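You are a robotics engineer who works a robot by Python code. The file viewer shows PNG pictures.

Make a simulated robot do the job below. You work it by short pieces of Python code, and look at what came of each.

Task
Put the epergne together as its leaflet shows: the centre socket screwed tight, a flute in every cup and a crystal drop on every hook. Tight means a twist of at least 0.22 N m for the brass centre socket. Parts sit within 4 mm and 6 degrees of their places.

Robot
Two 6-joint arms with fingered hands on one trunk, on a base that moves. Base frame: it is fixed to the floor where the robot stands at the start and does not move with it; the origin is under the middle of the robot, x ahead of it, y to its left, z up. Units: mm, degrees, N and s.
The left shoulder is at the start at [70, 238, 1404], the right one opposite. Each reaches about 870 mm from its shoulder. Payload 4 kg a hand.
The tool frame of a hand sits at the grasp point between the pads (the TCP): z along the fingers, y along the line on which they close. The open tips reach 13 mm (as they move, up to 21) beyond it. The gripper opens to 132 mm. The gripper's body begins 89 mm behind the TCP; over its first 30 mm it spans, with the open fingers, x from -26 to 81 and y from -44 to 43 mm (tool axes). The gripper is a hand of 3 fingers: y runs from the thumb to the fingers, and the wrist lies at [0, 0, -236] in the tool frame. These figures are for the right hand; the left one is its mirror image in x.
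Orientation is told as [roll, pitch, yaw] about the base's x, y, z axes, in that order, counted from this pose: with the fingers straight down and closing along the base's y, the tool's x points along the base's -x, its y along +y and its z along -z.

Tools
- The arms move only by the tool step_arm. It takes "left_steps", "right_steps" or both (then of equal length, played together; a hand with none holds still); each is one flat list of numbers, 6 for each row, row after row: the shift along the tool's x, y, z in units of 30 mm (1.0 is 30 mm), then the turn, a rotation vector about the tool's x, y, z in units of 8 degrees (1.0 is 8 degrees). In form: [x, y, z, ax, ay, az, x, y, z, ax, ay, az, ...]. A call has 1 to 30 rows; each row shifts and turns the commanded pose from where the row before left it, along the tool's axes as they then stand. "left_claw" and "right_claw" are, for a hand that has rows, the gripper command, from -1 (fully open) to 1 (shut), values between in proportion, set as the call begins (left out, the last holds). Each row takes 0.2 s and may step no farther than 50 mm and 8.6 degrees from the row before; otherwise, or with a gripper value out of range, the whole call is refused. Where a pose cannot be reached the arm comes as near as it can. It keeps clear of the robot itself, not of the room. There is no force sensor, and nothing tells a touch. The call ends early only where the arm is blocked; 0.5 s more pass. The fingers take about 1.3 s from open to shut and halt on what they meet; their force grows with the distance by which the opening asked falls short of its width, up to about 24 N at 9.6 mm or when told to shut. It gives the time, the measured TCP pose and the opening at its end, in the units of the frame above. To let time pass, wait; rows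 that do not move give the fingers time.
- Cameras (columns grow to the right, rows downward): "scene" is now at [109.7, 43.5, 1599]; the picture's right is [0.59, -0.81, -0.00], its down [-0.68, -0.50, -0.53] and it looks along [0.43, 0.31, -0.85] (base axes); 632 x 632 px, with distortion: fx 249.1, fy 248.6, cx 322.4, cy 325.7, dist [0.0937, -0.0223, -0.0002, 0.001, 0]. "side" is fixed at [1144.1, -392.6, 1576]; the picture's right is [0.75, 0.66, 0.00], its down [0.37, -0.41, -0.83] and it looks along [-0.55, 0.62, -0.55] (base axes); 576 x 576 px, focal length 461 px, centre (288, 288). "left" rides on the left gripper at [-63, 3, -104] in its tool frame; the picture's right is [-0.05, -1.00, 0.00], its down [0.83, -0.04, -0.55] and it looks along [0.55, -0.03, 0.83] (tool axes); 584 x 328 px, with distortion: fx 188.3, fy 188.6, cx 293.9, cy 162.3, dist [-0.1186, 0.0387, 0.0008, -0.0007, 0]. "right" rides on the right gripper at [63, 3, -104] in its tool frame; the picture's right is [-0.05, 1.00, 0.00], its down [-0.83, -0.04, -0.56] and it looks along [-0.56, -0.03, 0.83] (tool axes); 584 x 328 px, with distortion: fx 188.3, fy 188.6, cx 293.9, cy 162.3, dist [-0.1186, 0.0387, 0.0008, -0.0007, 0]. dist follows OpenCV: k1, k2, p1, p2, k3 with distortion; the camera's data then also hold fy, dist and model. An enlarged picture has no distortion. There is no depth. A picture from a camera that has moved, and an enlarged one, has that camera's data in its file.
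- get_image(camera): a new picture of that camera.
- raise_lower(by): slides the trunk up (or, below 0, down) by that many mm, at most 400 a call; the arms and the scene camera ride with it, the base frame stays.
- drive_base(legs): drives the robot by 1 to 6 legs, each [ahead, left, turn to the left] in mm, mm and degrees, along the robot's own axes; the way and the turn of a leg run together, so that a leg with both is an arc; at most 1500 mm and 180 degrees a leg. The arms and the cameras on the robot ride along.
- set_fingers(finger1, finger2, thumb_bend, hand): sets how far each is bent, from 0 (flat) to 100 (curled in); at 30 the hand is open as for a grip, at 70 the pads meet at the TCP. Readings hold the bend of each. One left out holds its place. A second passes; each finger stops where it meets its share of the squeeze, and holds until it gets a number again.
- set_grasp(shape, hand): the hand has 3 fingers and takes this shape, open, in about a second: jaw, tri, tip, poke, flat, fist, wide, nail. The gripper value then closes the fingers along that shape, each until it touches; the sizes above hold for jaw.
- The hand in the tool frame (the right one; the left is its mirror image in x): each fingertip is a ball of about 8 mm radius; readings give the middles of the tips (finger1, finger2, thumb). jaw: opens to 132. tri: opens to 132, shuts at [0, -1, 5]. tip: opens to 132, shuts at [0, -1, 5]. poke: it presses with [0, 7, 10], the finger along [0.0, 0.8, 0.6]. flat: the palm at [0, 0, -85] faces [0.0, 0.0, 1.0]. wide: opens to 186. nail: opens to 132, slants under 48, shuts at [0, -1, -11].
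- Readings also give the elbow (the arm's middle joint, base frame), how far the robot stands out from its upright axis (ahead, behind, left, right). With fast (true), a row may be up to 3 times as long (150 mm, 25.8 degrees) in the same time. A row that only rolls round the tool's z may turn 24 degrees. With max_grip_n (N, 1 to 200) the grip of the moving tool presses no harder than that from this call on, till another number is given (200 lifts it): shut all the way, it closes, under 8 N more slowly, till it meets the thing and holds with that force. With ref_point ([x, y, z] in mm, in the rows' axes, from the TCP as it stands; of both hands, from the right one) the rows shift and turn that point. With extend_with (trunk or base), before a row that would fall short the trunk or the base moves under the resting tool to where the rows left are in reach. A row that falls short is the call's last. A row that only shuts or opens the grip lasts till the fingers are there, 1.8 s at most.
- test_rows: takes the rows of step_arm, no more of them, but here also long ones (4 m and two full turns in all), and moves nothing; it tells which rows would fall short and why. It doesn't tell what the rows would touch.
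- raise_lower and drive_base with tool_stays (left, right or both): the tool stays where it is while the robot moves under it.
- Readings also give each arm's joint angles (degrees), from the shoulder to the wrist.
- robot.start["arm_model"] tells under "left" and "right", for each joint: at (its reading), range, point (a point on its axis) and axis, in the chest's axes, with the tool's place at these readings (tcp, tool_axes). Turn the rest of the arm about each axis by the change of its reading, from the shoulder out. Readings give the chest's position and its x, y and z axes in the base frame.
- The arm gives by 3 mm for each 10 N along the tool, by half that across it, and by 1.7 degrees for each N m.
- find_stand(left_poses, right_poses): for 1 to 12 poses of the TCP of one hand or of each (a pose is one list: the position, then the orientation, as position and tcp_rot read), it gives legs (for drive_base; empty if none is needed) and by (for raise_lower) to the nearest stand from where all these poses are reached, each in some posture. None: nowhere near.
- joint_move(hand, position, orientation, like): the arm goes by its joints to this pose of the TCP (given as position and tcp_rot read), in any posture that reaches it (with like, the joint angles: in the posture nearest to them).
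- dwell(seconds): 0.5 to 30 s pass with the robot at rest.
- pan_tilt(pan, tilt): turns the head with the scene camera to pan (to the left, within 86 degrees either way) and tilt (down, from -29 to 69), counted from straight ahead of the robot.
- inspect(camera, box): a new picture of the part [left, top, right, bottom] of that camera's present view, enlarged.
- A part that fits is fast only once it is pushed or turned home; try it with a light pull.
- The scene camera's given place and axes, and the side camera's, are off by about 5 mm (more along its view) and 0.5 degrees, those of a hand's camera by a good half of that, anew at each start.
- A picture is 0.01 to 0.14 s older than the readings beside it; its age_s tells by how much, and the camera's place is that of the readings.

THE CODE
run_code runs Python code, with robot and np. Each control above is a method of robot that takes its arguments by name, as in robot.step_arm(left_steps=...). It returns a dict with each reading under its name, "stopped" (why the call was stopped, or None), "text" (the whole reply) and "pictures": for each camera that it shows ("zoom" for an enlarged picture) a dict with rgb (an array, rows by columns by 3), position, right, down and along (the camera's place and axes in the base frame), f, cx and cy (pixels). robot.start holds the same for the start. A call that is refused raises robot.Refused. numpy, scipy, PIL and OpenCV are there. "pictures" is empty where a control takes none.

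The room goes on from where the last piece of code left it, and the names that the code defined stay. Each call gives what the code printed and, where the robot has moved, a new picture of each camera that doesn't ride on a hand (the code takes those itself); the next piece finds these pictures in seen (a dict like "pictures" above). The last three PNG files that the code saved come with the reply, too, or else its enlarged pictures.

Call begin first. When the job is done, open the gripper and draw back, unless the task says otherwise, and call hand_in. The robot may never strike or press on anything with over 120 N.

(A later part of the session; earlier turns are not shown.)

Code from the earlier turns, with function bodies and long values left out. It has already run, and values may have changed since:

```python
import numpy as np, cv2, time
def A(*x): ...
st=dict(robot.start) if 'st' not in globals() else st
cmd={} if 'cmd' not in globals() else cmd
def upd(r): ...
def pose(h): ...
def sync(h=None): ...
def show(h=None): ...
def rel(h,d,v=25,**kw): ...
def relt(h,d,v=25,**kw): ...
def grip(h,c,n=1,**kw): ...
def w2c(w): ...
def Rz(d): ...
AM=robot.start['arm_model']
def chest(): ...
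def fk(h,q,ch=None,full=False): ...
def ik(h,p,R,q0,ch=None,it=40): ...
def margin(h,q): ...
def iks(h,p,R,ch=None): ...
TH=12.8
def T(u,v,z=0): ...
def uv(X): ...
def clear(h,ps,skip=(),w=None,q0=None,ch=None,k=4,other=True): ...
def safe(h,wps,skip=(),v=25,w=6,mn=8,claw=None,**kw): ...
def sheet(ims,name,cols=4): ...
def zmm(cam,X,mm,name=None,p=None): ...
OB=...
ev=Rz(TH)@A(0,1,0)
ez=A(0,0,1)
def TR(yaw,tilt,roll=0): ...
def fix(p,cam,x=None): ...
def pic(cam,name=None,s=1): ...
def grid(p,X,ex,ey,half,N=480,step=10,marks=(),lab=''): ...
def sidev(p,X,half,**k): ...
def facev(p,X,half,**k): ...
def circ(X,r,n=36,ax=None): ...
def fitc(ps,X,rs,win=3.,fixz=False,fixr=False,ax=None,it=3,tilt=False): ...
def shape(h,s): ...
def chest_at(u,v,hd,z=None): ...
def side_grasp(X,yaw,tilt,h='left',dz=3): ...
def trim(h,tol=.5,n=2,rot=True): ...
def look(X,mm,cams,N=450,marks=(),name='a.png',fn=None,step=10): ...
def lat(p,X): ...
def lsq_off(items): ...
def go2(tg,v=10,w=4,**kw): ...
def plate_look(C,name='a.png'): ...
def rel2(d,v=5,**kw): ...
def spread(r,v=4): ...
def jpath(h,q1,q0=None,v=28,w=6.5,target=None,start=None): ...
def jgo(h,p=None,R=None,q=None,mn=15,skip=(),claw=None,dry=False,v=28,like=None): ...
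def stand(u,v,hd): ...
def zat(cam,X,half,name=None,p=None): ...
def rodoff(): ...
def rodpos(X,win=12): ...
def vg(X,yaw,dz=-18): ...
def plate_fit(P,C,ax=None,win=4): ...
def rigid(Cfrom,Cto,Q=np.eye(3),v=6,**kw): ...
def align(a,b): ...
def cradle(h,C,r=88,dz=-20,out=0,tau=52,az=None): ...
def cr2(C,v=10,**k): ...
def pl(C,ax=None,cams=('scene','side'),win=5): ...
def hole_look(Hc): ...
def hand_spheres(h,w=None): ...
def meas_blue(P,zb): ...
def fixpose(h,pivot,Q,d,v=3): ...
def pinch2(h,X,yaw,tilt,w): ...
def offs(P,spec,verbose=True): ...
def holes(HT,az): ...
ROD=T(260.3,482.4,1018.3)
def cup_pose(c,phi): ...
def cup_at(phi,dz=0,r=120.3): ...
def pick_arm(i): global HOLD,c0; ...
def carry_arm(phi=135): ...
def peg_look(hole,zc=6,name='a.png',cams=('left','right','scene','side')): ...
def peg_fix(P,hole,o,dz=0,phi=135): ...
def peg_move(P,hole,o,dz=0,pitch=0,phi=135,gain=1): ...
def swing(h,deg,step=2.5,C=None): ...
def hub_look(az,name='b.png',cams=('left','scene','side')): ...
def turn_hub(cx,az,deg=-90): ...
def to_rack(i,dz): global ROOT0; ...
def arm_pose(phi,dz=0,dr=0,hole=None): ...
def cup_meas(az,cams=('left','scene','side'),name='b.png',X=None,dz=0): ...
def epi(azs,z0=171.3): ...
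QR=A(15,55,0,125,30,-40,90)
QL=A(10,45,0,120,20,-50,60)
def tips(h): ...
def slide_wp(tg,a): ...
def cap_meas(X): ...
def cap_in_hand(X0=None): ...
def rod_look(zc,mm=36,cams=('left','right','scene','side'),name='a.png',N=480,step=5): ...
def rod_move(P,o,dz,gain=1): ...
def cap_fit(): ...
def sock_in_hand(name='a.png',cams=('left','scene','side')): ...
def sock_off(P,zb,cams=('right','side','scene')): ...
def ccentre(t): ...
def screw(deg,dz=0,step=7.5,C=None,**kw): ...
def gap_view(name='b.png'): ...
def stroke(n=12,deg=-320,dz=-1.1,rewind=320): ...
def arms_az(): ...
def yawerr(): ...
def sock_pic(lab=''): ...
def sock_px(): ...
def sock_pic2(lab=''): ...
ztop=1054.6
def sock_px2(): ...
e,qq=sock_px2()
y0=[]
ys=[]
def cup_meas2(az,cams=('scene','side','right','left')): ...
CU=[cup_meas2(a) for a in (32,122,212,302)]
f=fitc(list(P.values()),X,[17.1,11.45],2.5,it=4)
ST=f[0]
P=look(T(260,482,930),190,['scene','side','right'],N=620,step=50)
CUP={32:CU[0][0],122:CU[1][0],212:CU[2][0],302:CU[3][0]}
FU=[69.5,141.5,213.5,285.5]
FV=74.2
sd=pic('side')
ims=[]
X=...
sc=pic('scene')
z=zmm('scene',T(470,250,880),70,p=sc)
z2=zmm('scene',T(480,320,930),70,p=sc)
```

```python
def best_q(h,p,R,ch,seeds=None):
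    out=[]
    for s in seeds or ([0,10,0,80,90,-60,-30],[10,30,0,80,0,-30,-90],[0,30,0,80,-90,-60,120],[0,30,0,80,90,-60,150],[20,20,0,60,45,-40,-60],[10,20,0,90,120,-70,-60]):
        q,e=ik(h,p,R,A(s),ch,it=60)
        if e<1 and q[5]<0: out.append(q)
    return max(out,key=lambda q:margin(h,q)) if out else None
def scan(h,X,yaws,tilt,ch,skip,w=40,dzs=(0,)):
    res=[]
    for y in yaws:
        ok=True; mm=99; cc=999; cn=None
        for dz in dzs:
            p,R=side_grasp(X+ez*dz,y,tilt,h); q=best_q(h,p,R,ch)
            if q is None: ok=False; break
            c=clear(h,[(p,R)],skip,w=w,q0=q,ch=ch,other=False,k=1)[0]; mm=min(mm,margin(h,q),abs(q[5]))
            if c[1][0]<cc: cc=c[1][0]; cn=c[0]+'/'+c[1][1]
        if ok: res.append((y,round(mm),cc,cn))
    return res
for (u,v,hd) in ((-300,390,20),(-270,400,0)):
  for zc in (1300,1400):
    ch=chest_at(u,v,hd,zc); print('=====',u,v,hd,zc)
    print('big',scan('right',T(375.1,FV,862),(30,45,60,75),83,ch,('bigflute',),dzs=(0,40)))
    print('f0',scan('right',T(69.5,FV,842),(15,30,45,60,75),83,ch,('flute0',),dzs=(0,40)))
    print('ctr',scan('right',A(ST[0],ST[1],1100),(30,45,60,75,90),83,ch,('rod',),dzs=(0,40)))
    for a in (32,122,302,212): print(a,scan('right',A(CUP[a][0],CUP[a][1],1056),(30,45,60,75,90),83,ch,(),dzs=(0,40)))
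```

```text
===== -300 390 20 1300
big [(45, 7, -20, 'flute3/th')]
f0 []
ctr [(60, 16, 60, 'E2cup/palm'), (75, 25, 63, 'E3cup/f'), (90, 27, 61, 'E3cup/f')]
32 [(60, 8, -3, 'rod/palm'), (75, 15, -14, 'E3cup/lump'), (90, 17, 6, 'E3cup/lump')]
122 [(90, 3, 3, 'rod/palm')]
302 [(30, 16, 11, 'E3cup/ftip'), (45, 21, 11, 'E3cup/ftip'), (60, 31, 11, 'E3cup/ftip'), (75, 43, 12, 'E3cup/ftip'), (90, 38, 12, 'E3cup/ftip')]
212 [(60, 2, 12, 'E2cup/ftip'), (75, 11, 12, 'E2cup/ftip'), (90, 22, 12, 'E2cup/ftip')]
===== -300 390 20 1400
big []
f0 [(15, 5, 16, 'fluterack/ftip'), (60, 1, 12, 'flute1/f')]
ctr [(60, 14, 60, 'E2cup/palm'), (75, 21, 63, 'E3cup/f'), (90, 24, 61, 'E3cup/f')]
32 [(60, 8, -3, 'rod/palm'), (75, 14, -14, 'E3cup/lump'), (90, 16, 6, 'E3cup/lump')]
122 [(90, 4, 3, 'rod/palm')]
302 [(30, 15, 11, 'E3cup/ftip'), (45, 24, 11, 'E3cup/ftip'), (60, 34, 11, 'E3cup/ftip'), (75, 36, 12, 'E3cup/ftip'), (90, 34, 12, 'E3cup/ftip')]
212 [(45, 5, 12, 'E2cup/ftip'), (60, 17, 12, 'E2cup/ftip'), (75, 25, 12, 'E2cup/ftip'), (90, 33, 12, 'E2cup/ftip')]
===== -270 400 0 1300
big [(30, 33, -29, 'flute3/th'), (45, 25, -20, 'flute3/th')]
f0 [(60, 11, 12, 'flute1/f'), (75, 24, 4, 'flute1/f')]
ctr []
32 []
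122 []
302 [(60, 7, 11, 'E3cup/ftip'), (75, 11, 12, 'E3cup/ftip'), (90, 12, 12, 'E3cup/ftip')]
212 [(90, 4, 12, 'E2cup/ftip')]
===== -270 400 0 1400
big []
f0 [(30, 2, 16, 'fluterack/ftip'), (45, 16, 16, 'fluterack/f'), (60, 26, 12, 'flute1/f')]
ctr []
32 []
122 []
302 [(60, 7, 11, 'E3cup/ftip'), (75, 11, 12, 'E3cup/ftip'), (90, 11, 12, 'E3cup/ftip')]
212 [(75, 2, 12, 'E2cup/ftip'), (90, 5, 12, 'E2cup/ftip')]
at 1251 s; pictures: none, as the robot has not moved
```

```python
def flute_ob(name,X,zb,big=False):
    for k in list(OB):
        if k.startswith(name): OB.pop(k)
    if X is None: return
    prof=[(0,76,12.5),(76,116,15.5),(116,140,24),(140,168,42)] if big else [(0,76,11),(76,92,16),(92,113,27.5)]
    for i,(a,b,r) in enumerate(prof): OB[f'{name}_{i}']=('cyl',A(X),r,zb+a,zb+b)
flute_ob('bigflute',T(375.1,FV),784,True)
for i,u in enumerate(FU): flute_ob(f'flute{i}',T(u,FV),784)
TI=72
for (u,v,hd,zc) in ((-270,200,0,1200),(-270,200,0,1280),(-270,100,0,1280)):
    ch=chest_at(u,v,hd,zc); print('===== right',u,v,hd,zc)
    print('big',scan('right',T(375.1,FV,862),(45,60,75,90),TI,ch,('bigflute',),dzs=(0,40)))
    for i in (3,2): print('f',i,scan('right',T(FU[i],FV,842),(45,60,75,90),TI,ch,(f'flute{i}',),dzs=(0,40)))
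for (u,v,hd,zc) in ((-300,-150,0,1280),(-330,-150,0,1280),(-330,-150,0,1200)):
    ch=chest_at(u,v,hd,zc); print('===== left',u,v,hd,zc)
    for i in (0,1): print('f',i,scan('left',T(FU[i],FV,842),(-20,0,20,40),TI,ch,(f'flute{i}','flute0'),dzs=(0,40)))
```

```text
===== right -270 200 0 1200
big [(45, 17, -16, 'flute3_2/th'), (60, 21, -12, 'flute3_2/th'), (75, 21, 3, 'flute3_2/th')]
f 3 [(45, 20, -15, 'flute2_2/th'), (60, 24, -15, 'flute2_2/th'), (75, 25, -8, 'flute2_2/th'), (90, 18, 3, 'flute2_2/th')]
f 2 [(45, 21, -15, 'flute1_2/th'), (60, 29, -15, 'flute1_2/th'), (75, 29, -8, 'flute1_2/th'), (90, 21, -7, 'flute3_2/f')]
===== right -270 200 0 1280
big [(45, 16, -16, 'flute3_2/th'), (60, 19, -12, 'flute3_2/th'), (75, 20, 3, 'flute3_2/th')]
f 3 [(45, 17, -15, 'flute2_2/th'), (60, 21, -15, 'flute2_2/th'), (75, 22, -8, 'flute2_2/th'), (90, 20, 3, 'flute2_2/th')]
f 2 [(45, 19, -15, 'flute1_2/th'), (60, 24, -15, 'flute1_2/th'), (75, 25, -8, 'flute1_2/th'), (90, 21, -7, 'flute3_2/f')]
===== right -270 100 0 1280
big [(45, 2, -16, 'flute3_2/th'), (60, 7, -12, 'flute3_2/th'), (75, 10, 3, 'flute3_2/th')]
f 3 [(60, 7, -15, 'flute2_2/th'), (75, 10, -8, 'flute2_2/th'), (90, 11, 3, 'flute2_2/th')]
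f 2 [(60, 6, -15, 'flute1_2/th'), (75, 11, -8, 'flute1_2/th'), (90, 11, -7, 'flute3_2/f')]
===== left -300 -150 0 1280
f 0 [(-20, 6, 18, 'fluterack/ftip'), (0, 2, 18, 'fluterack/ftip')]
f 1 [(-20, 15, -14, 'drops/f'), (0, 5, -1, 'drops/f')]
===== left -330 -150 0 1280
f 0 [(-20, 10, 18, 'fluterack/ftip'), (0, 4, 18, 'fluterack/ftip')]
f 1 [(-20, 17, -14, 'drops/f'), (0, 6, -1, 'drops/f')]
===== left -330 -150 0 1200
f 0 [(-20, 5, 18, 'fluterack/ftip'), (0, 2, 18, 'fluterack/ftip')]
f 1 [(-20, 13, -14, 'drops/f'), (0, 4, -1, 'drops/f')]
at 1251 s; pictures: none, as the robot has not moved
```

```python
for (u,v,hd,zc) in ((-300,390,20,1400),(-300,390,20,1490)):
    ch=chest_at(u,v,hd,zc); print('===== right',u,v,hd,zc)
    print('ctr',scan('right',A(ST[0],ST[1],1100),(45,60,75,90),TI,ch,('rod',),dzs=(0,40)))
    flute_ob('CF',ST,1020,True)
    for a in (32,302,212): print(a,scan('right',A(CUP[a][0],CUP[a][1],1056),(30,45,60,75,90),TI,ch,(),dzs=(0,40)))
    flute_ob('CF',None,0)
flute_ob('CF',ST,1020,True)
for (u,v,hd,zc) in ((-270,380,0,1400),(-270,380,0,1490),(-290,250,0,1450)):
    ch=chest_at(u,v,hd,zc); print('===== left',u,v,hd,zc)
    for a in (32,122): print(a,scan('left',A(CUP[a][0],CUP[a][1],1056),(-75,-60,-45,-30,-15,0),TI,ch,(),dzs=(0,40)))
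flute_ob('CF',None,0)
```

```text
===== right -300 390 20 1400
ctr [(60, 13, 74, 'E3cup/f'), (75, 21, 71, 'E3cup/f'), (90, 23, 73, 'E3cup/f')]
32 [(60, 7, -14, 'CF_2/palm'), (75, 13, 9, 'CF_3/palm'), (90, 15, 12, 'E0cup/ftip')]
302 [(30, 15, 11, 'E3cup/ftip'), (45, 28, 11, 'E3cup/ftip'), (60, 36, 12, 'E3cup/ftip'), (75, 37, 12, 'E3cup/ftip'), (90, 35, 12, 'E3cup/ftip')]
212 [(45, 2, 12, 'E2cup/ftip'), (60, 11, 12, 'E2cup/ftip'), (75, 18, 12, 'E2cup/ftip'), (90, 28, 12, 'E2cup/ftip')]
===== right -300 390 20 1490
ctr [(60, 12, 74, 'E3cup/f'), (75, 18, 71, 'E3cup/f'), (90, 21, 73, 'E3cup/f')]
32 [(45, 0, -32, 'CF_1/palm'), (60, 8, -14, 'CF_2/palm'), (75, 12, 9, 'CF_3/palm')]
302 [(30, 14, 11, 'E3cup/ftip'), (45, 23, 11, 'E3cup/ftip'), (60, 29, 12, 'E3cup/ftip'), (75, 31, 12, 'E3cup/ftip'), (90, 31, 12, 'E3cup/ftip')]
212 [(45, 5, 12, 'E2cup/ftip'), (60, 18, 12, 'E2cup/ftip'), (75, 25, 12, 'E2cup/ftip'), (90, 28, 12, 'E2cup/ftip')]
===== left -270 380 0 1400
32 [(-75, 26, 13, 'E0cup/ftip'), (-60, 27, 13, 'E0cup/ftip'), (-45, 24, 13, 'E0cup/ftip'), (-30, 18, 13, 'E0cup/ftip'), (-15, 7, 13, 'E0cup/ftip')]
122 [(-75, 41, 12, 'E1cup/ftip'), (-60, 32, 13, 'E1cup/ftip'), (-45, 21, 13, 'E1cup/ftip'), (-30, 13, 13, 'E1cup/ftip'), (-15, 8, 13, 'E1cup/ftip')]
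===== left -270 380 0 1490
32 [(-75, 9, 13, 'E0cup/ftip'), (-60, 24, 13, 'E0cup/ftip'), (-45, 21, 13, 'E0cup/ftip'), (-30, 16, 13, 'E0cup/ftip'), (-15, 8, 13, 'E0cup/ftip')]
122 [(-75, 37, 12, 'E1cup/ftip'), (-60, 38, 13, 'E1cup/ftip'), (-45, 36, 13, 'E1cup/ftip'), (-30, 25, 13, 'E1cup/ftip'), (-15, 16, 13, 'E1cup/ftip'), (0, 0, 13, 'E1cup/ftip')]
===== left -290 250 0 1450
32 [(-60, 32, 13, 'E0cup/ftip'), (-45, 36, 13, 'E0cup/ftip'), (-30, 34, 13, 'E0cup/ftip'), (-15, 25, 13, 'E0cup/ftip'), (0, 20, -7, 'CF_2/palm')]
122 [(-75, 25, 12, 'E1cup/ftip'), (-60, 36, 13, 'E1cup/ftip'), (-45, 24, 13, 'E1cup/ftip'), (-30, 7, 13, 'E1cup/ftip'), (-15, 4, 13, 'E1cup/ftip'), (0, 17, 13, 'E1cup/ftip')]
at 1251 s; pictures: none, as the robot has not moved
```

```python
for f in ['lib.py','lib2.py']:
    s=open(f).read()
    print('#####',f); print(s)
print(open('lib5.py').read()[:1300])
for k,o in OB.items():
    if o[0]=='cyl': print(k,o[0],np.round(uv(o[1]),1),o[2:])
    elif o[0]=='box': print(k,o[0],np.round(uv(o[1]),1),o[3])
    else: print(k,o[0],np.round(uv(o[1])),np.round(uv(o[2])),o[3])
show()
print(st.keys())
for h in AM: print(h,AM[h]['range'])
```

```text
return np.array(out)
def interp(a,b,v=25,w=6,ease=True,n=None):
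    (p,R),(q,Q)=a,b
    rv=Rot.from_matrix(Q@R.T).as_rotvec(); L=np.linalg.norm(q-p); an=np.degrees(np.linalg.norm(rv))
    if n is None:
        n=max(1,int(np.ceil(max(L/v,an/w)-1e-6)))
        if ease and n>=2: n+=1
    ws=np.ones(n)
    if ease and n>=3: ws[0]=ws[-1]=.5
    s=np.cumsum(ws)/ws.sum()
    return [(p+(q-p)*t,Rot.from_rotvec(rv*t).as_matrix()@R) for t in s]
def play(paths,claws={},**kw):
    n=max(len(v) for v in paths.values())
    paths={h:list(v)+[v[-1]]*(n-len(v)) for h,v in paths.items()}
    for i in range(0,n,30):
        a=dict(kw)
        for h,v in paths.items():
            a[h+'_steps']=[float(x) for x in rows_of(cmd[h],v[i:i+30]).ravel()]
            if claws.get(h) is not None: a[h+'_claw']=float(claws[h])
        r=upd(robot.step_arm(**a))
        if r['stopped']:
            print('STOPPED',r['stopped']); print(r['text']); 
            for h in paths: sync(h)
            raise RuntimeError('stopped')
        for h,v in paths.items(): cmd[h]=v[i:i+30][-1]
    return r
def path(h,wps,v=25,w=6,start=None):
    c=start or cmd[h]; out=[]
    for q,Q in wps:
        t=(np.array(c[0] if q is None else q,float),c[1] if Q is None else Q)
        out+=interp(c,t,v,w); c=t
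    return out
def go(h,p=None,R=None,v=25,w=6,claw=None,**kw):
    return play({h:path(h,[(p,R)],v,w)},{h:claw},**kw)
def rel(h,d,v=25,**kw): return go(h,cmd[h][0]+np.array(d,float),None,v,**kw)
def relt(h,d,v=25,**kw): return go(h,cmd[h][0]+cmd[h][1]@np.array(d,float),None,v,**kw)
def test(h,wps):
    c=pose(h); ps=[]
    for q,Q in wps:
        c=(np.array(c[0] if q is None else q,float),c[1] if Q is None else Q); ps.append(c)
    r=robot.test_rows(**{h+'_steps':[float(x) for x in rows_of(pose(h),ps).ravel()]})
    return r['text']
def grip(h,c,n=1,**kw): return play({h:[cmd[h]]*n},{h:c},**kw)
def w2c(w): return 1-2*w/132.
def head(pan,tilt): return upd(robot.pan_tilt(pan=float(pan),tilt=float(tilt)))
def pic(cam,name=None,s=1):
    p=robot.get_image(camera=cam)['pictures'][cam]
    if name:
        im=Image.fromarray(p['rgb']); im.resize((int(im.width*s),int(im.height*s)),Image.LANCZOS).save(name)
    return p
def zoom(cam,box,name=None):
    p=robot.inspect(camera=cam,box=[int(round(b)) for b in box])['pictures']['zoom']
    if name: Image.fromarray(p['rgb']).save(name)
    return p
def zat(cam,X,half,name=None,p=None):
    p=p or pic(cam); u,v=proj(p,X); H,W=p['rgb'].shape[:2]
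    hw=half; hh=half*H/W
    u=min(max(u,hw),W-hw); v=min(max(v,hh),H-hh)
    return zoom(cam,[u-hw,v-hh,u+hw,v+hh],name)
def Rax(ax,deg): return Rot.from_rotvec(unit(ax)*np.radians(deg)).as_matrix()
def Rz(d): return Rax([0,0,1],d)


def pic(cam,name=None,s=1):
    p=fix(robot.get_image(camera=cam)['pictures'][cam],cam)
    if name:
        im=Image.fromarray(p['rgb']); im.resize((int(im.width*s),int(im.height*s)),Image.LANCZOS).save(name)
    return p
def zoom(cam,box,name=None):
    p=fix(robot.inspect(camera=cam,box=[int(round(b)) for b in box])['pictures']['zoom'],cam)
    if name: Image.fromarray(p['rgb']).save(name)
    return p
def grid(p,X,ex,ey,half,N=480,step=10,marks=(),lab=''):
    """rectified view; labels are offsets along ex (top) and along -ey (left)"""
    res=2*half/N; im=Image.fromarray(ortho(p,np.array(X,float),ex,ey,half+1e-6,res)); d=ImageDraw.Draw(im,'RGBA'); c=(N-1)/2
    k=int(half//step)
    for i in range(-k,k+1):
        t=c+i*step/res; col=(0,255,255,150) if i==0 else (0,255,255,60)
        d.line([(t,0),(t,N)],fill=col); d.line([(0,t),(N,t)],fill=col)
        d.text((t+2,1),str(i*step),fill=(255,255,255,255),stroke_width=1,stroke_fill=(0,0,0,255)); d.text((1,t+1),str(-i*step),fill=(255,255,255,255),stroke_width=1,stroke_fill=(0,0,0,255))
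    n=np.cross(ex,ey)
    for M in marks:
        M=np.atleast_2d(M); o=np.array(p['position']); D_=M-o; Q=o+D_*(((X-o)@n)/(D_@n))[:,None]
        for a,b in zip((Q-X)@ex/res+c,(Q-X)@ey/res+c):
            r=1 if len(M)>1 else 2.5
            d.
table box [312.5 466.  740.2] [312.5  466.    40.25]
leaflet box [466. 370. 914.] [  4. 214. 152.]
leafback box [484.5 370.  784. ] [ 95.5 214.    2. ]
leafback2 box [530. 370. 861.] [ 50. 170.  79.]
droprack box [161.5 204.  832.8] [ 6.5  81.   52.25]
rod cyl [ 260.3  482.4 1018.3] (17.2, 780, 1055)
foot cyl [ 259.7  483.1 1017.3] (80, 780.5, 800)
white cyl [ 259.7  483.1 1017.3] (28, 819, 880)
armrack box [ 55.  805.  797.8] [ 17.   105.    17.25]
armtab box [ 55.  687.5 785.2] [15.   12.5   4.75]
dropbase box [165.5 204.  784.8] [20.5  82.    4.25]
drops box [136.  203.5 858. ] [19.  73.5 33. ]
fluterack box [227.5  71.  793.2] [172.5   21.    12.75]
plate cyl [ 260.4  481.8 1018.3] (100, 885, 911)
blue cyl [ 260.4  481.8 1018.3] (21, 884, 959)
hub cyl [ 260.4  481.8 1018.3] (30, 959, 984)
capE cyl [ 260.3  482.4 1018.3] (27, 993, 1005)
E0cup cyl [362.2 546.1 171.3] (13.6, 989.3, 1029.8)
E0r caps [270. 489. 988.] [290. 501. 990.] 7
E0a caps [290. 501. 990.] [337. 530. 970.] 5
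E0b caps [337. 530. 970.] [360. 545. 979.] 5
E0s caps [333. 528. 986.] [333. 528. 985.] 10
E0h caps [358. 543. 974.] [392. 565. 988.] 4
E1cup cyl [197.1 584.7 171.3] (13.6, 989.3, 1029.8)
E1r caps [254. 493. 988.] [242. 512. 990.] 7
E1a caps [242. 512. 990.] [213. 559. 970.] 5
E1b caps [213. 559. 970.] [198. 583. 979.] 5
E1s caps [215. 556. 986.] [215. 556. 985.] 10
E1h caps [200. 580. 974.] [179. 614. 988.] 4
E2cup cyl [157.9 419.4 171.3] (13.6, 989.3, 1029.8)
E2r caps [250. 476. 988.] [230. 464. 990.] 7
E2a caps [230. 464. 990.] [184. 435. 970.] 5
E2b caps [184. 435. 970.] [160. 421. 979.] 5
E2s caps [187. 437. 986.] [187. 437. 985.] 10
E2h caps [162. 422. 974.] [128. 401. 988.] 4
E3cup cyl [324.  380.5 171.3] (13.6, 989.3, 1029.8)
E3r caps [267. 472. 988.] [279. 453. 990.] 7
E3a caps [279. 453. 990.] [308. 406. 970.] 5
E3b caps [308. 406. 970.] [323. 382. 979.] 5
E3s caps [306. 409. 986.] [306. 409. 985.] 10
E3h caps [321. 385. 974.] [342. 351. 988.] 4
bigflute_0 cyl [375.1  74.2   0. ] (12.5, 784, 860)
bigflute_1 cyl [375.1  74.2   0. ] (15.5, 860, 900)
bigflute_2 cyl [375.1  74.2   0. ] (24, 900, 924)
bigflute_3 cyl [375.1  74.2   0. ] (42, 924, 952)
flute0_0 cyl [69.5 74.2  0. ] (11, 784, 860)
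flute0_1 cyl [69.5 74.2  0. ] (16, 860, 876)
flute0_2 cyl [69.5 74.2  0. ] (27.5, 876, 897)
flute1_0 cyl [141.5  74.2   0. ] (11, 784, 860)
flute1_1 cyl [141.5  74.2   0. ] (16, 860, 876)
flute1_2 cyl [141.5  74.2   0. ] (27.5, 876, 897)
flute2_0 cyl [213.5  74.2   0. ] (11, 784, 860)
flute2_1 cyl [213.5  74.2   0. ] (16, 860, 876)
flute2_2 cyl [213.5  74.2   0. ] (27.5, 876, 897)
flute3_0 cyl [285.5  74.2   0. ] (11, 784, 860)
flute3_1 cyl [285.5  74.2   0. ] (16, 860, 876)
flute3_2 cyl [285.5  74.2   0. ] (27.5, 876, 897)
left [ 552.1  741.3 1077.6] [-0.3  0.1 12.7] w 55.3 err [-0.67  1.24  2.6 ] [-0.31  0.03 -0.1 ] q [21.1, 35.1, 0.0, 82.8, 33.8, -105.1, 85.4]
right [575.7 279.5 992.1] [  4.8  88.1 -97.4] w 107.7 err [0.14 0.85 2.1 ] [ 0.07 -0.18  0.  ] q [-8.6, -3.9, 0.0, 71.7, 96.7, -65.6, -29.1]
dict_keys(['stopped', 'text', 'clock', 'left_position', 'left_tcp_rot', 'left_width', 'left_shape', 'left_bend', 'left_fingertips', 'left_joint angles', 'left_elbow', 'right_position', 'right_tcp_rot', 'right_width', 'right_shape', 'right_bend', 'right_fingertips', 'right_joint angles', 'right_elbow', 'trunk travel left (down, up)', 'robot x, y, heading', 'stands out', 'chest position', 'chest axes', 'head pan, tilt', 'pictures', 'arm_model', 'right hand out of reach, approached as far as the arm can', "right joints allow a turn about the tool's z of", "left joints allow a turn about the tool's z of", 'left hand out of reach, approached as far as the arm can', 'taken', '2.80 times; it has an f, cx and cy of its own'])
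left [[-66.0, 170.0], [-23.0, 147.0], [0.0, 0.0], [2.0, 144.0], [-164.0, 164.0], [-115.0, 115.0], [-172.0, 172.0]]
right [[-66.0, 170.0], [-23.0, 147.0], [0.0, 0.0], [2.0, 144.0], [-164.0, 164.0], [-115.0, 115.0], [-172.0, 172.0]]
at 1251 s; pictures: none, as the robot has not moved
```

```python
pic('scene','a.png',1.6); pic('side','b.png',1.6)
z=zmm('side',T(220,74,860),230,'c.png')
```

```text
at 1251 s; pictures: a.png, b.png, c.png
```

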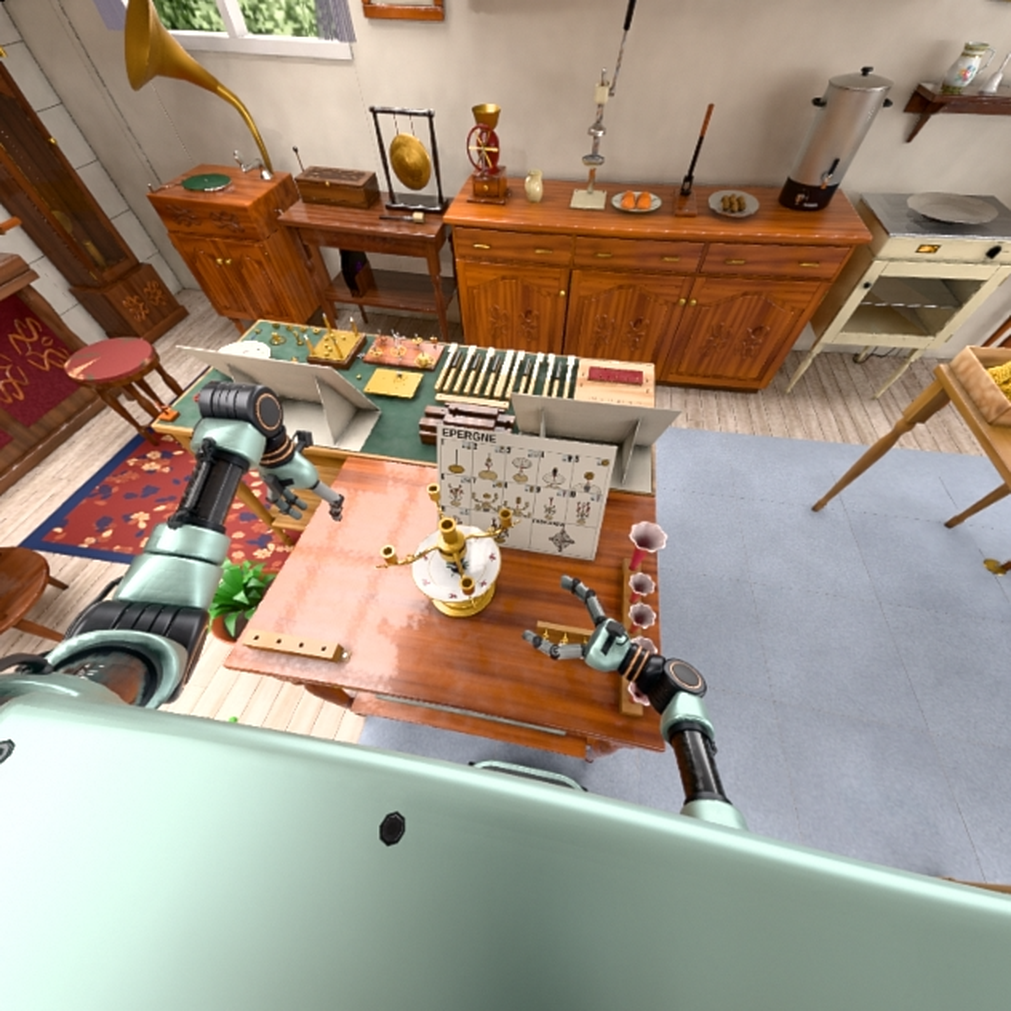

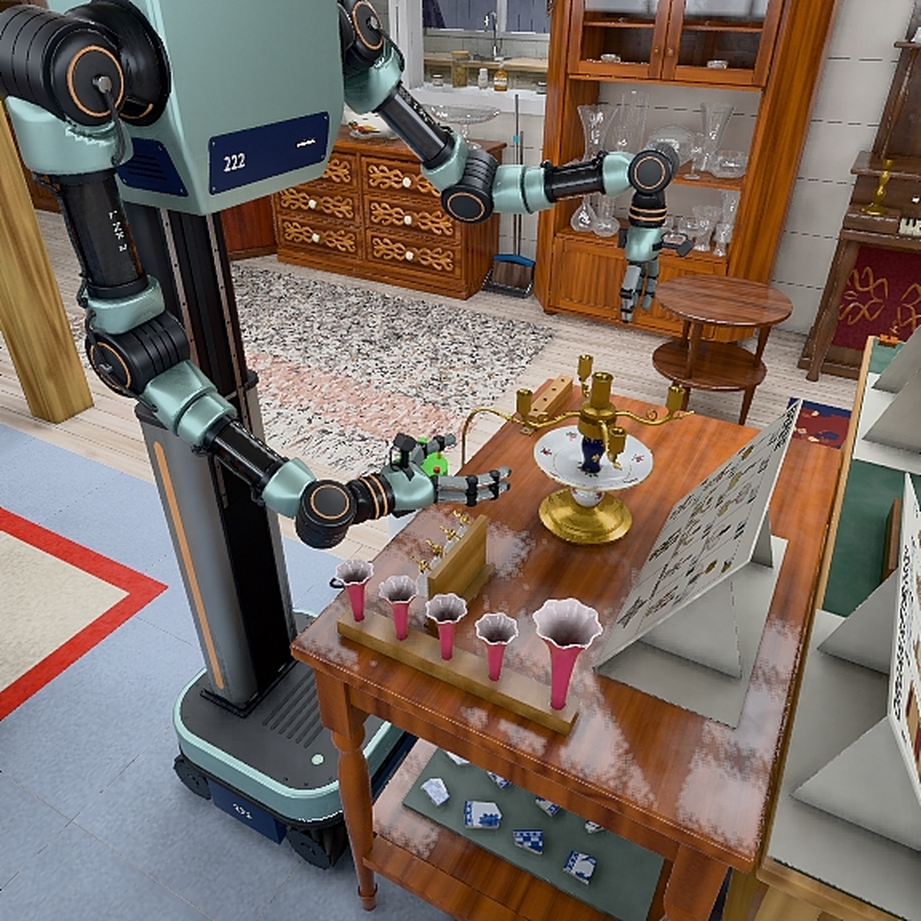

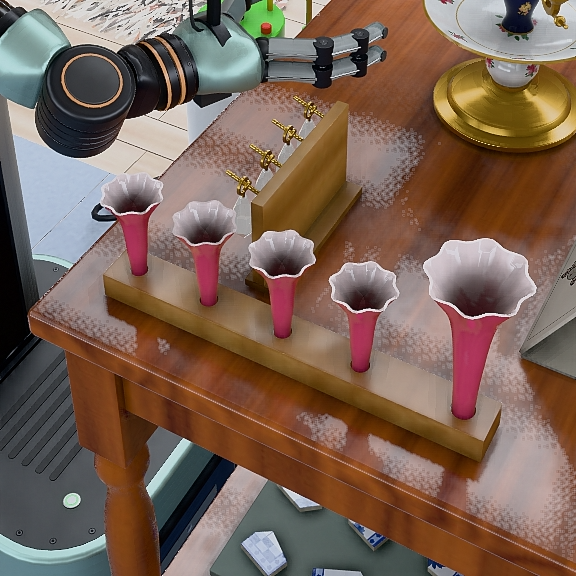

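```python
print(st['trunk travel left (down, up)'],st['chest position'])
def handview(h,cam='scene',lab=''):
    p,R=pose(h); X=p+R@A(0,0,-40); z=zmm(cam,X,90)
    return grid(z,X,R[:,1],R[:,2],70,N=420,lab=lab+' w%.0f'%st[h+'_width'])
ims=[]
for s in ['jaw','tri','tip','nail']:
    shape('right',s); grip('right',w2c(24),4); ims.append(handview('right',lab=s)); print(s,st['right_fingertips'],st['right_bend'])
    grip('right',w2c(70),4); ims.append(handview('right',lab=s)); print(s,st['right_fingertips'],st['right_bend'])
sheet(ims,'a.png',4)
shape('right','jaw')
```

```text
[-937.0, 3.0] [170.9, 178.7, 1491.7]
jaw [[11.6, 20.0, 4.9], [-12.1, 19.5, 4.4], [-0.1, -20.9, 4.1]] [63.0, 63.0, 63.0]
jaw [[11.8, 42.6, 5.4], [-11.7, 43.2, 4.2], [-0.2, -43.9, 4.7]] [49.0, 49.0, 49.0]
tri [[11.9, 20.8, 4.5], [-12.1, 20.3, 5.2], [-0.7, -20.3, 3.5]] [63.0, 63.0, 63.0]
tri [[12.5, 43.1, 5.0], [-12.2, 43.2, 4.9], [-0.3, -43.6, 4.0]] [49.0, 49.0, 49.0]
tip [[12.3, 18.5, 5.1], [-12.5, 20.0, 5.2], [0.6, -20.9, 3.9]] [63.0, 63.0, 63.0]
tip [[12.0, 42.4, 5.1], [-11.4, 43.8, 5.5], [0.3, -44.0, 3.9]] [49.0, 49.0, 49.0]
nail [[11.6, 19.1, -10.6], [-11.8, 19.6, -11.3], [-0.5, -20.5, -12.4]] [68.0, 68.0, 52.0]
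nail [[12.1, 43.6, 3.6], [-12.0, 42.8, 4.0], [0.3, -44.7, 2.7]] [49.0, 49.0, 46.0]
at 1274 s; pictures: scene, side, a.png
```

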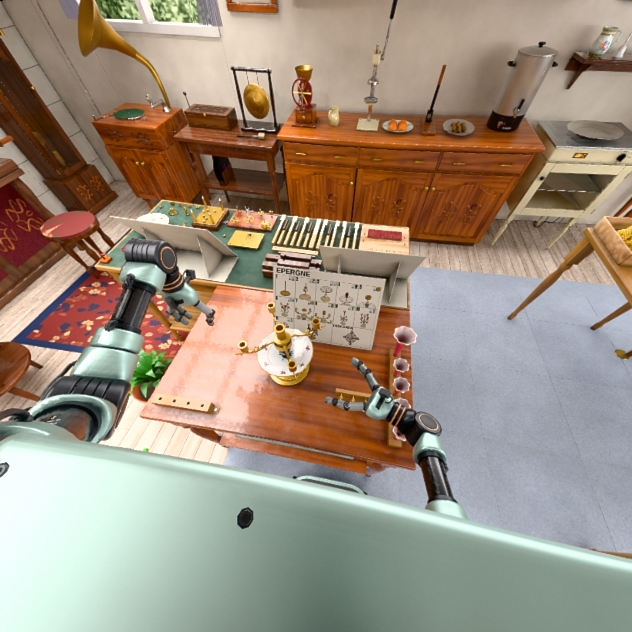

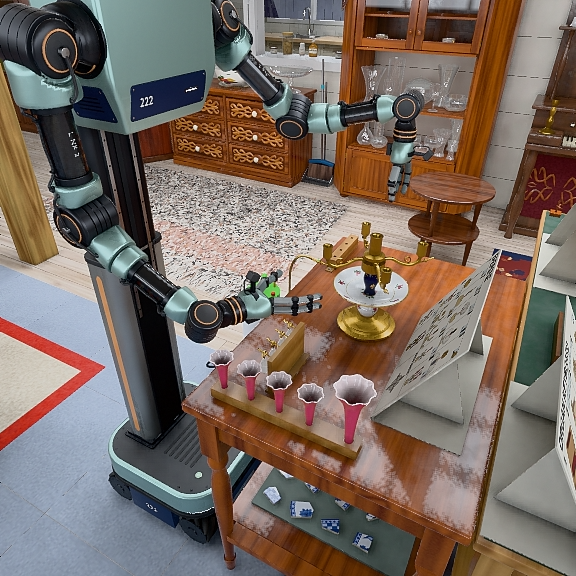

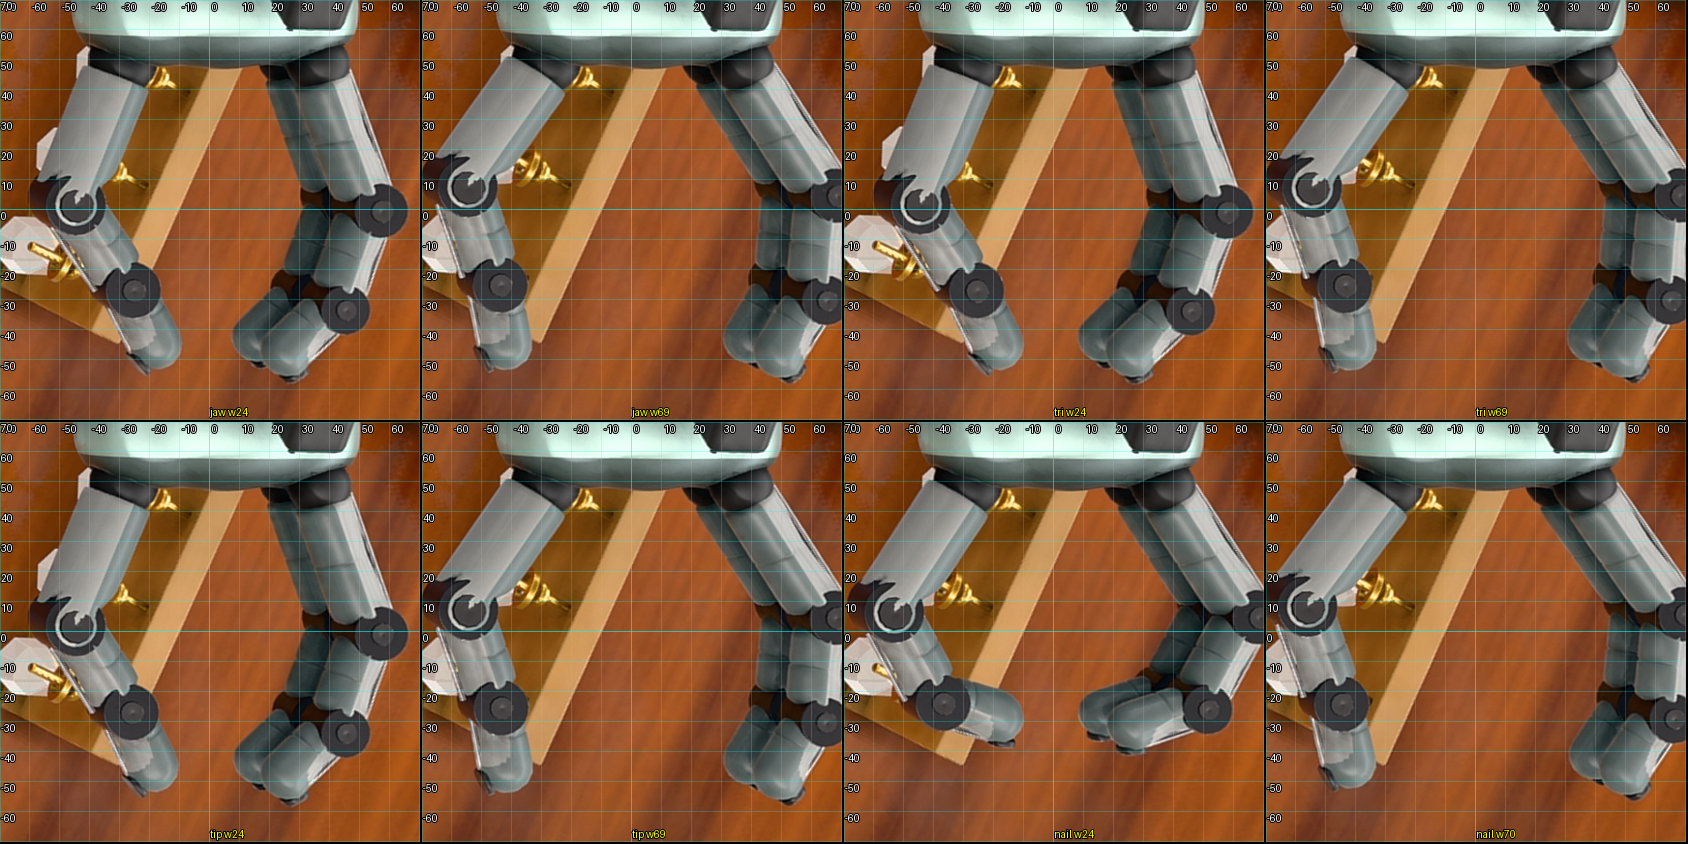

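```python
a,Ra,pts,axs=fk('left',A(st['left_joint angles']),full=True); print((pts-chest()[0]).round())
def best_any(h,p,R,ch):
    qs=[q for q in iks(h,p,R,ch) if q[5]<0]
    return qs[0] if qs else None
def td(h,X,ch,yaws=(0,45,90,135,180,-135,-90,-45)):
    out=[]
    for y in yaws:
        q=best_q(h,A(*X),TR(y,0),ch,seeds=([20,35,0,80,30,-100,85],[20,35,0,80,30,-100,-85],[20,10,0,80,0,-100,0]))
        if q is not None: out.append((y,round(margin(h,q)),round(q[5]),round(q[1])))
    return out
for az in (32,122,212,302):
    c=uv(CUP[az]) if len(CUP[az])==3 else CUP[az]
    for h,stands in (('left',[(-260,c[1]-200,0),(-260,c[1]-300,0)]),('right',[(-260,400,0),(-300,390,20)])):
        for s in stands:
            print(az,h,np.round(s),td(h,T(c[0],c[1],1118),chest_at(*s,1492),yaws=(0,90,180,-90)))
```

```text
[[  28.  177.    0.]
 [  13.  245.    0.]
 [  89.  452. -234.]
 [ 184.  499. -232.]
 [ 382.  561. -176.]
 [ 382.  561. -231.]]
32 left [-260.  347.    0.] [(0, 5, -108, -4), (180, 5, -108, -4), (-90, 5, -108, -4)]
32 left [-260.  247.    0.] [(0, 8, -107, 7), (180, 8, -107, 7), (-90, 8, -107, 7)]
32 right [-260  400    0] []
32 right [-300  390   20] []
122 left [-260.  386.    0.] []
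122 left [-260.  286.    0.] []
122 right [-260  400    0] []
122 right [-300  390   20] []
212 left [-260.  220.    0.] []
212 left [-260.  120.    0.] []
212 right [-260  400    0] []
212 right [-300  390   20] []
302 left [-260.  181.    0.] [(0, 1, -114, -5), (180, 1, -114, -5), (-90, 1, -114, -5)]
302 left [-260.   81.    0.] [(0, 2, -113, 9), (180, 2, -113, 9), (-90, 2, -113, 9)]
302 right [-260  400    0] []
302 right [-300  390   20] [(0, 1, -114, -2), (90, 1, -114, -2), (180, 1, -114, -2), (-90, 1, -114, -2)]
at 1274 s; pictures: none, as the robot has not moved
```

```python
import time
_hs=hand_spheres
def hand_spheres(h,w=None):
    w=st[h+'_width'] if w is None else w
    s=1 if h=='right' else -1; out=[]
    # measured finger chain (tip, DIP, PIP, base)
    k=(w-24)/45.
    ch_=[(w/2+8,5,8.3),(w/2+8+ (18-7*k if w<100 else 6),-12,9),(50+12*k,-42-3*k,10),(32,-88,12)]
    cht=[(w/2+9,4,8.3),(29+17*k,-13,9),(46+10*k,-42-4*k,11),(30,-88,13)]
    for x,sy,nm,c in [(12,1,'f',ch_),(-12,1,'f',ch_),(0,-1,'th',cht)]:
        c=np.array(c)
        for t in (0,.5,1,1.33,1.67,2,2.25,2.5,2.75,3):
            y,z,r=[np.interp(t,[0,1,2,3],c[:,j]) for j in range(3)]; out.append((x,sy*y,z,r,nm))
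    for y in (-18,18):
        for z in (-112,-135): out.append((0,y,z,28,'palm'))
    for z,r in [(-165,38),(-200,42),(-236,55)]: out.append((0,0,z,r,'wrist'))
    out.append((s*65,3,-108,22,'cam')); out.append((s*42,3,-115,14,'cam'))
    for y in (-15,15): out.append((-s*44,y,-150,16,'lump'))
    return np.array([o[:4] for o in out],float),[o[4] for o in out]
SEEDS=([0,10,0,80,90,-60,-30],[10,30,0,80,0,-30,-90],[0,30,0,80,-90,-60,120],[0,30,0,80,90,-60,150],[-10,10,0,70,150,-50,-80],[-10,10,0,70,-150,-50,80],[0,20,0,80,90,-60,30])
def jm(h,q): return min(margin(h,q),abs(q[5])-5,q[1]+12)
def ev_stand(h,X,yaw,tilt,s,z,dzs=(0,60)):
    ch=chest_at(*s,z); p,R=side_grasp(X,yaw,tilt,h); q=best_q(h,p,R,ch,SEEDS)
    if q is None: return None
    m=jm(h,q); q0=q
    for dz in dzs[1:]:
        q,e=ik(h,p+ez*dz,R,q,ch)
        if e>1: return None
        m=min(m,jm(h,q))
    return round(m),q0.round()
t0=time.time(); TI=78
print('big')
for s in [(-265,100,0),(-265,200,0),(-300,100,20),(-300,200,20),(-300,300,20),(-300,390,20)]:
    for z in (1200,1300):
        print(s,z,[(y,ev_stand('right',T(375.1,74.2,865),y,TI,s,z)) for y in (75,90)])
print(time.time()-t0)
for y in (60,75,90,105):
    p,R=side_grasp(T(375.1,74.2,865),y,TI,'right'); ch=chest_at(-300,200,20,1250); q=best_q('right',p,R,ch,SEEDS)
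    if q is not None: print(y,clear('right',[(p,R)],('bigflute',),w=46,q0=q,ch=ch,other=False))
```

```text
big
(-265, 100, 0) 1200 [(75, (11, array([ 32.,   1.,   0.,  58.,  79., -76.,   3.]))), (90, (9, array([ 58.,   2.,   0.,  11.,  79., -87., -21.])))]
(-265, 100, 0) 1300 [(75, None), (90, None)]
(-265, 200, 0) 1200 [(75, (22, array([ 34.,  12.,   0.,  53.,  88., -82.,  -1.]))), (90, None)]
(-265, 200, 0) 1300 [(75, None), (90, None)]
(-300, 100, 20) 1200 [(75, (37, array([ 17.,  28.,   0.,  71., 102., -64.,   7.]))), (90, (30, array([ 33.,  25.,   0.,  49.,  99., -85.,  -5.])))]
(-300, 100, 20) 1300 [(75, (31, array([ 23.,  22.,   0.,  46., 105., -68., -15.]))), (90, None)]
(-300, 200, 20) 1200 [(75, (45, array([ 15.,  39.,   0.,  65., 116., -70.,  -1.]))), (90, (21, array([ 35.,  34.,   0.,  37., 104., -94., -12.])))]
(-300, 200, 20) 1300 [(75, (32, array([ 26.,  30.,   0.,  34., 112., -78., -22.]))), (90, None)]
(-300, 300, 20) 1200 [(75, (33, array([ 18.,  46.,   0.,  49., 124., -82., -10.]))), (90, None)]
(-300, 300, 20) 1300 [(75, None), (90, None)]
(-300, 390, 20) 1200 [(75, None), (90, None)]
(-300, 390, 20) 1300 [(75, None), (90, None)]
2.616889476776123
60 [('flute3_2', (-10, 'th', 0)), ('flute3_1', (0, 'th', 0)), ('flute3_0', (11, 'th', 0)), ('fluterack', (39, 'f', 0))]
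75 [('flute3_2', (4, 'th', 0)), ('flute3_1', (15, 'th', 0)), ('flute3_0', (23, 'th', 0)), ('fluterack', (39, 'f', 0))]
at 1274 s; pictures: none, as the robot has not moved
```

```python
sync()
grip('right',w2c(60),3)
p,R=cmd['right']
safe('right',[(p-R[:,2]*40,None),(p-R[:,2]*40+ez*70,None),(p-R[:,2]*40+ez*70-ev*40,None)])
jgo('left',q=QL,dry=True); jgo('right',q=QR,dry=True)
```

```text
left [ 10.  45.   0. 120.  20. -50.  60.] [ 365.3   636.54 1360.49] (np.float64(0.0), np.float64(11.9), np.float64(3.4)) [('E1cup', (97, 'th', 0)), ('E1h', (115, 'th', 0)), ('E1b', (133, 'th', 0)), ('E1s', (141, 'th', 0))]
right [ 15.  55.   0. 125.  30. -40.  90.] [ 354.38  -73.17 1475.9 ] (np.float64(0.0), np.float64(17.9), np.float64(4.1)) [('flute0_2', (116, 'lump', 0)), ('flute1_2', (120, 'lump', 0)), ('flute0_1', (137, 'lump', 0)), ('bigflute_3', (141, 'f', 7))]
at 1279 s; pictures: scene, side
```

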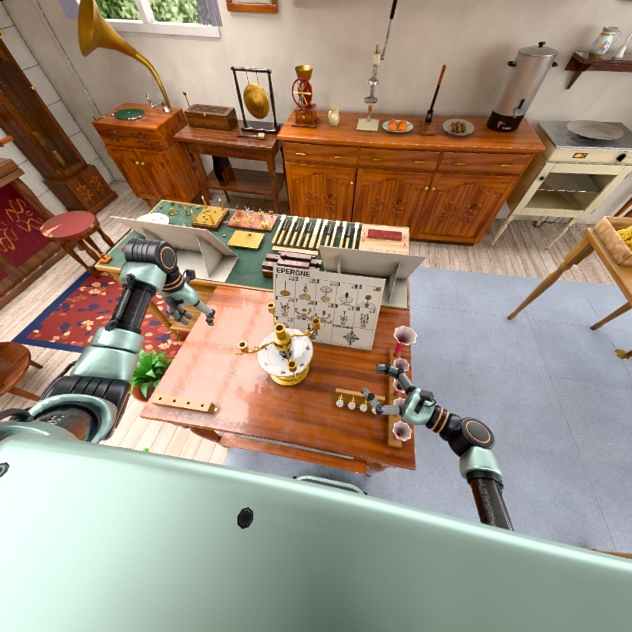

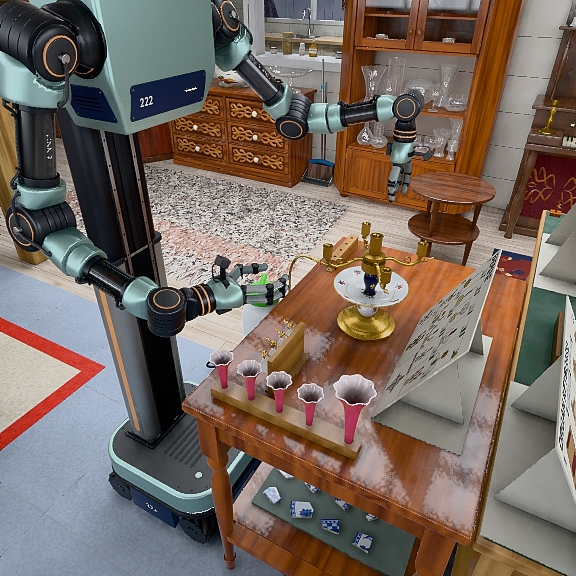

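```python
jgo('left',q=QL); 
def stand_clear(s0,s1,z0,z1,qs=None,n=6,skip=()):
    out={}
    for h in ('left','right'):
        q=A(st[h+'_joint angles']) if not qs or h not in qs else A(qs[h]); best=None
        for t in np.linspace(0,1,n):
            s=A(s0)*(1-t)+A(s1)*t; ch=chest_at(*s,z0*(1-t)+z1*t); c=clear(h,[fk(h,q,ch)],skip,q0=q,ch=ch,other=False,k=1)[0]
            if best is None or c[1][0]<best[1][0]: best=c
        out[h]=best
    return out
for ql in (QL,[-10,35,0,140,20,-50,60],[-20,30,0,140,20,-50,60]):
    ch=chest_at(-300,100,20,1200)
    print(ql,uv(fk('left',A(ql),ch)[0]).round(),stand_clear((-300,100,20),(-300,100,20),1492,1200,{'left':ql,'right':QR}))
```

```text
[ 10.  45.   0. 120.  20. -50.  60.] [ 167.  671. 1070.] {'left': ('E1cup', (50, 'th', 0)), 'right': ('bigflute_3', (196, 'th', 0))}
[-10, 35, 0, 140, 20, -50, 60] [ 112.  503. 1009.] {'left': ('E2cup', (55, 'th', 0)), 'right': ('bigflute_3', (196, 'th', 0))}
[-20, 30, 0, 140, 20, -50, 60] [ 78. 481. 933.] {'left': ('E2h', (66, 'th', 0)), 'right': ('bigflute_3', (196, 'th', 0))}
at 1283 s; pictures: scene, side
```

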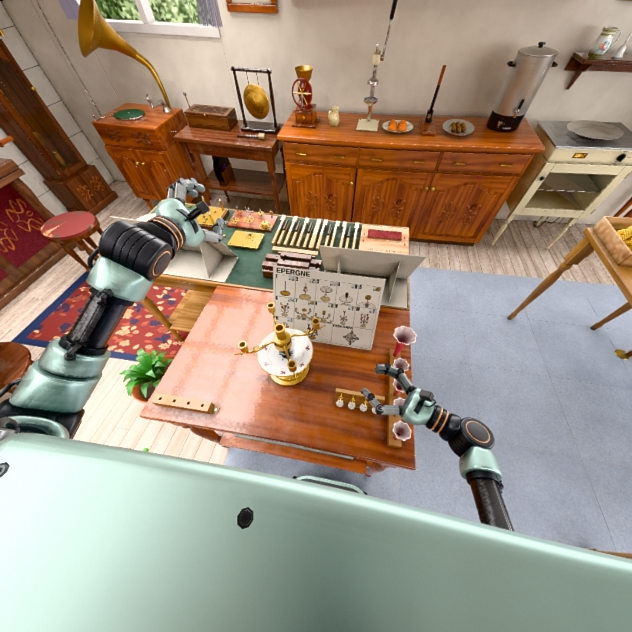

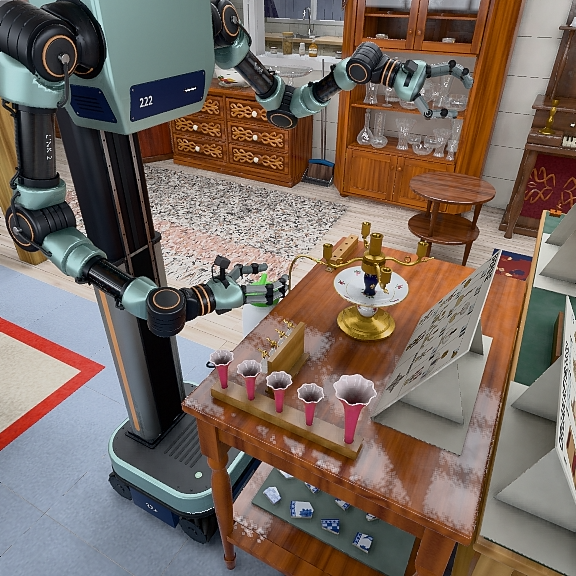

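```python
for ql in ([35,50,0,135,20,-35,60],[40,45,0,138,10,-30,60],[30,60,0,138,10,-30,60]):
    ch=chest_at(-300,100,20,1200)
    print(ql,(fk('left',A(ql),ch)[0]-ch[0])@ch[1],stand_clear((-300,100,20),(-300,100,20),1492,1200,{'left':ql,'right':QR}))
QL2=[40,45,0,138,10,-30,60]; QR2=[40,45,0,138,10,-30,60]
jgo('left',q=QL2,dry=True)
print((fk('right',A(QR2))[0]-chest()[0])@chest()[1])
```

```text
[35, 50, 0, 135, 20, -35, 60] [524.78 261.37 222.01] {'left': ('E2cup', (317, 'wrist', 0)), 'right': ('bigflute_3', (196, 'th', 0))}
[40, 45, 0, 138, 10, -30, 60] [464.   244.14 285.84] {'left': ('table', (296, 'elbow', 0)), 'right': ('bigflute_3', (196, 'th', 0))}
[30, 60, 0, 138, 10, -30, 60] [505.78 253.55 215.64] {'left': ('E2cup', (319, 'wrist', 0)), 'right': ('bigflute_3', (196, 'th', 0))}
left [ 40  45   0 138  10 -30  60] [ 193.17  503.36 1776.2 ] (np.float64(0.2), np.float64(6.0), np.float64(1.6)) [('rod', (295, 'th', 0)), ('E0cup', (303, 'th', 0)), ('E1cup', (314, 'th', 0)), ('leaflet', (335, 'th', 0))]
[ 463.72 -247.38  285.35]
at 1283 s; pictures: none, as the robot has not moved
```

```python
QL2=[35,50,0,135,20,-35,60]; QR2=[35,50,0,135,20,-35,60]
jgo('left',q=QL2)
rel('right',ez*60)
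stand(-305,100,20)
show()
XB=T(375.1,74.2,865)
p,R=side_grasp(XB,90,TI,'right')
ch=chest_at(-305,100,20,1200); q=best_q('right',p,R,ch,SEEDS); print(q.round())
q2,e=ik('right',p-ev*70,R,q,ch); print(q2.round(),e)
QPB=q2
jgo('right',q=q2,dry=True)
print(stand_clear((-305,100,20),(-305,100,20),1492,1200,{'right':q2},n=12))
```

```text
None [170.9, 13.8, 33.1]
stand [-303.28   96.39] 20.3
left [ 465.1  520.4 1709.9] [123.  -12.1 -83.6] w 55.3 err [0. 0. 0.] [0. 0. 0.] q [35.2, 49.0, 0.0, 136.3, 19.9, -36.5, 59.0]
right [ 545.3  179.6 1121.4] [  5.   88.1 -77. ] w 59.6 err [0. 0. 0.] [0. 0. 0.] q [-19.9, 10.3, 0.0, 105.7, 100.1, -62.0, -4.4]
[ 34.  25.   0.  46.  99. -86.  -6.]
[ 36.  31.   0.  39. 103. -92. -11.] 0.0035654952426358052
right [ 36.  31.   0.  39. 103. -92. -11.] [ 376.93    7.99 1155.44] (np.float64(0.0), np.float64(20.3), np.float64(4.4)) [('bigflute_3', (113, 'f', 8)), ('bigflute_2', (145, 'f', 8)), ('flute1_2', (152, 'lump', 3)), ('flute2_2', (153, 'lump', 4))]
{'left': ('table', (318, 'elbow', 0)), 'right': ('bigflute_3', (25, 'f', 0))}
at 1291 s; pictures: scene, side
```

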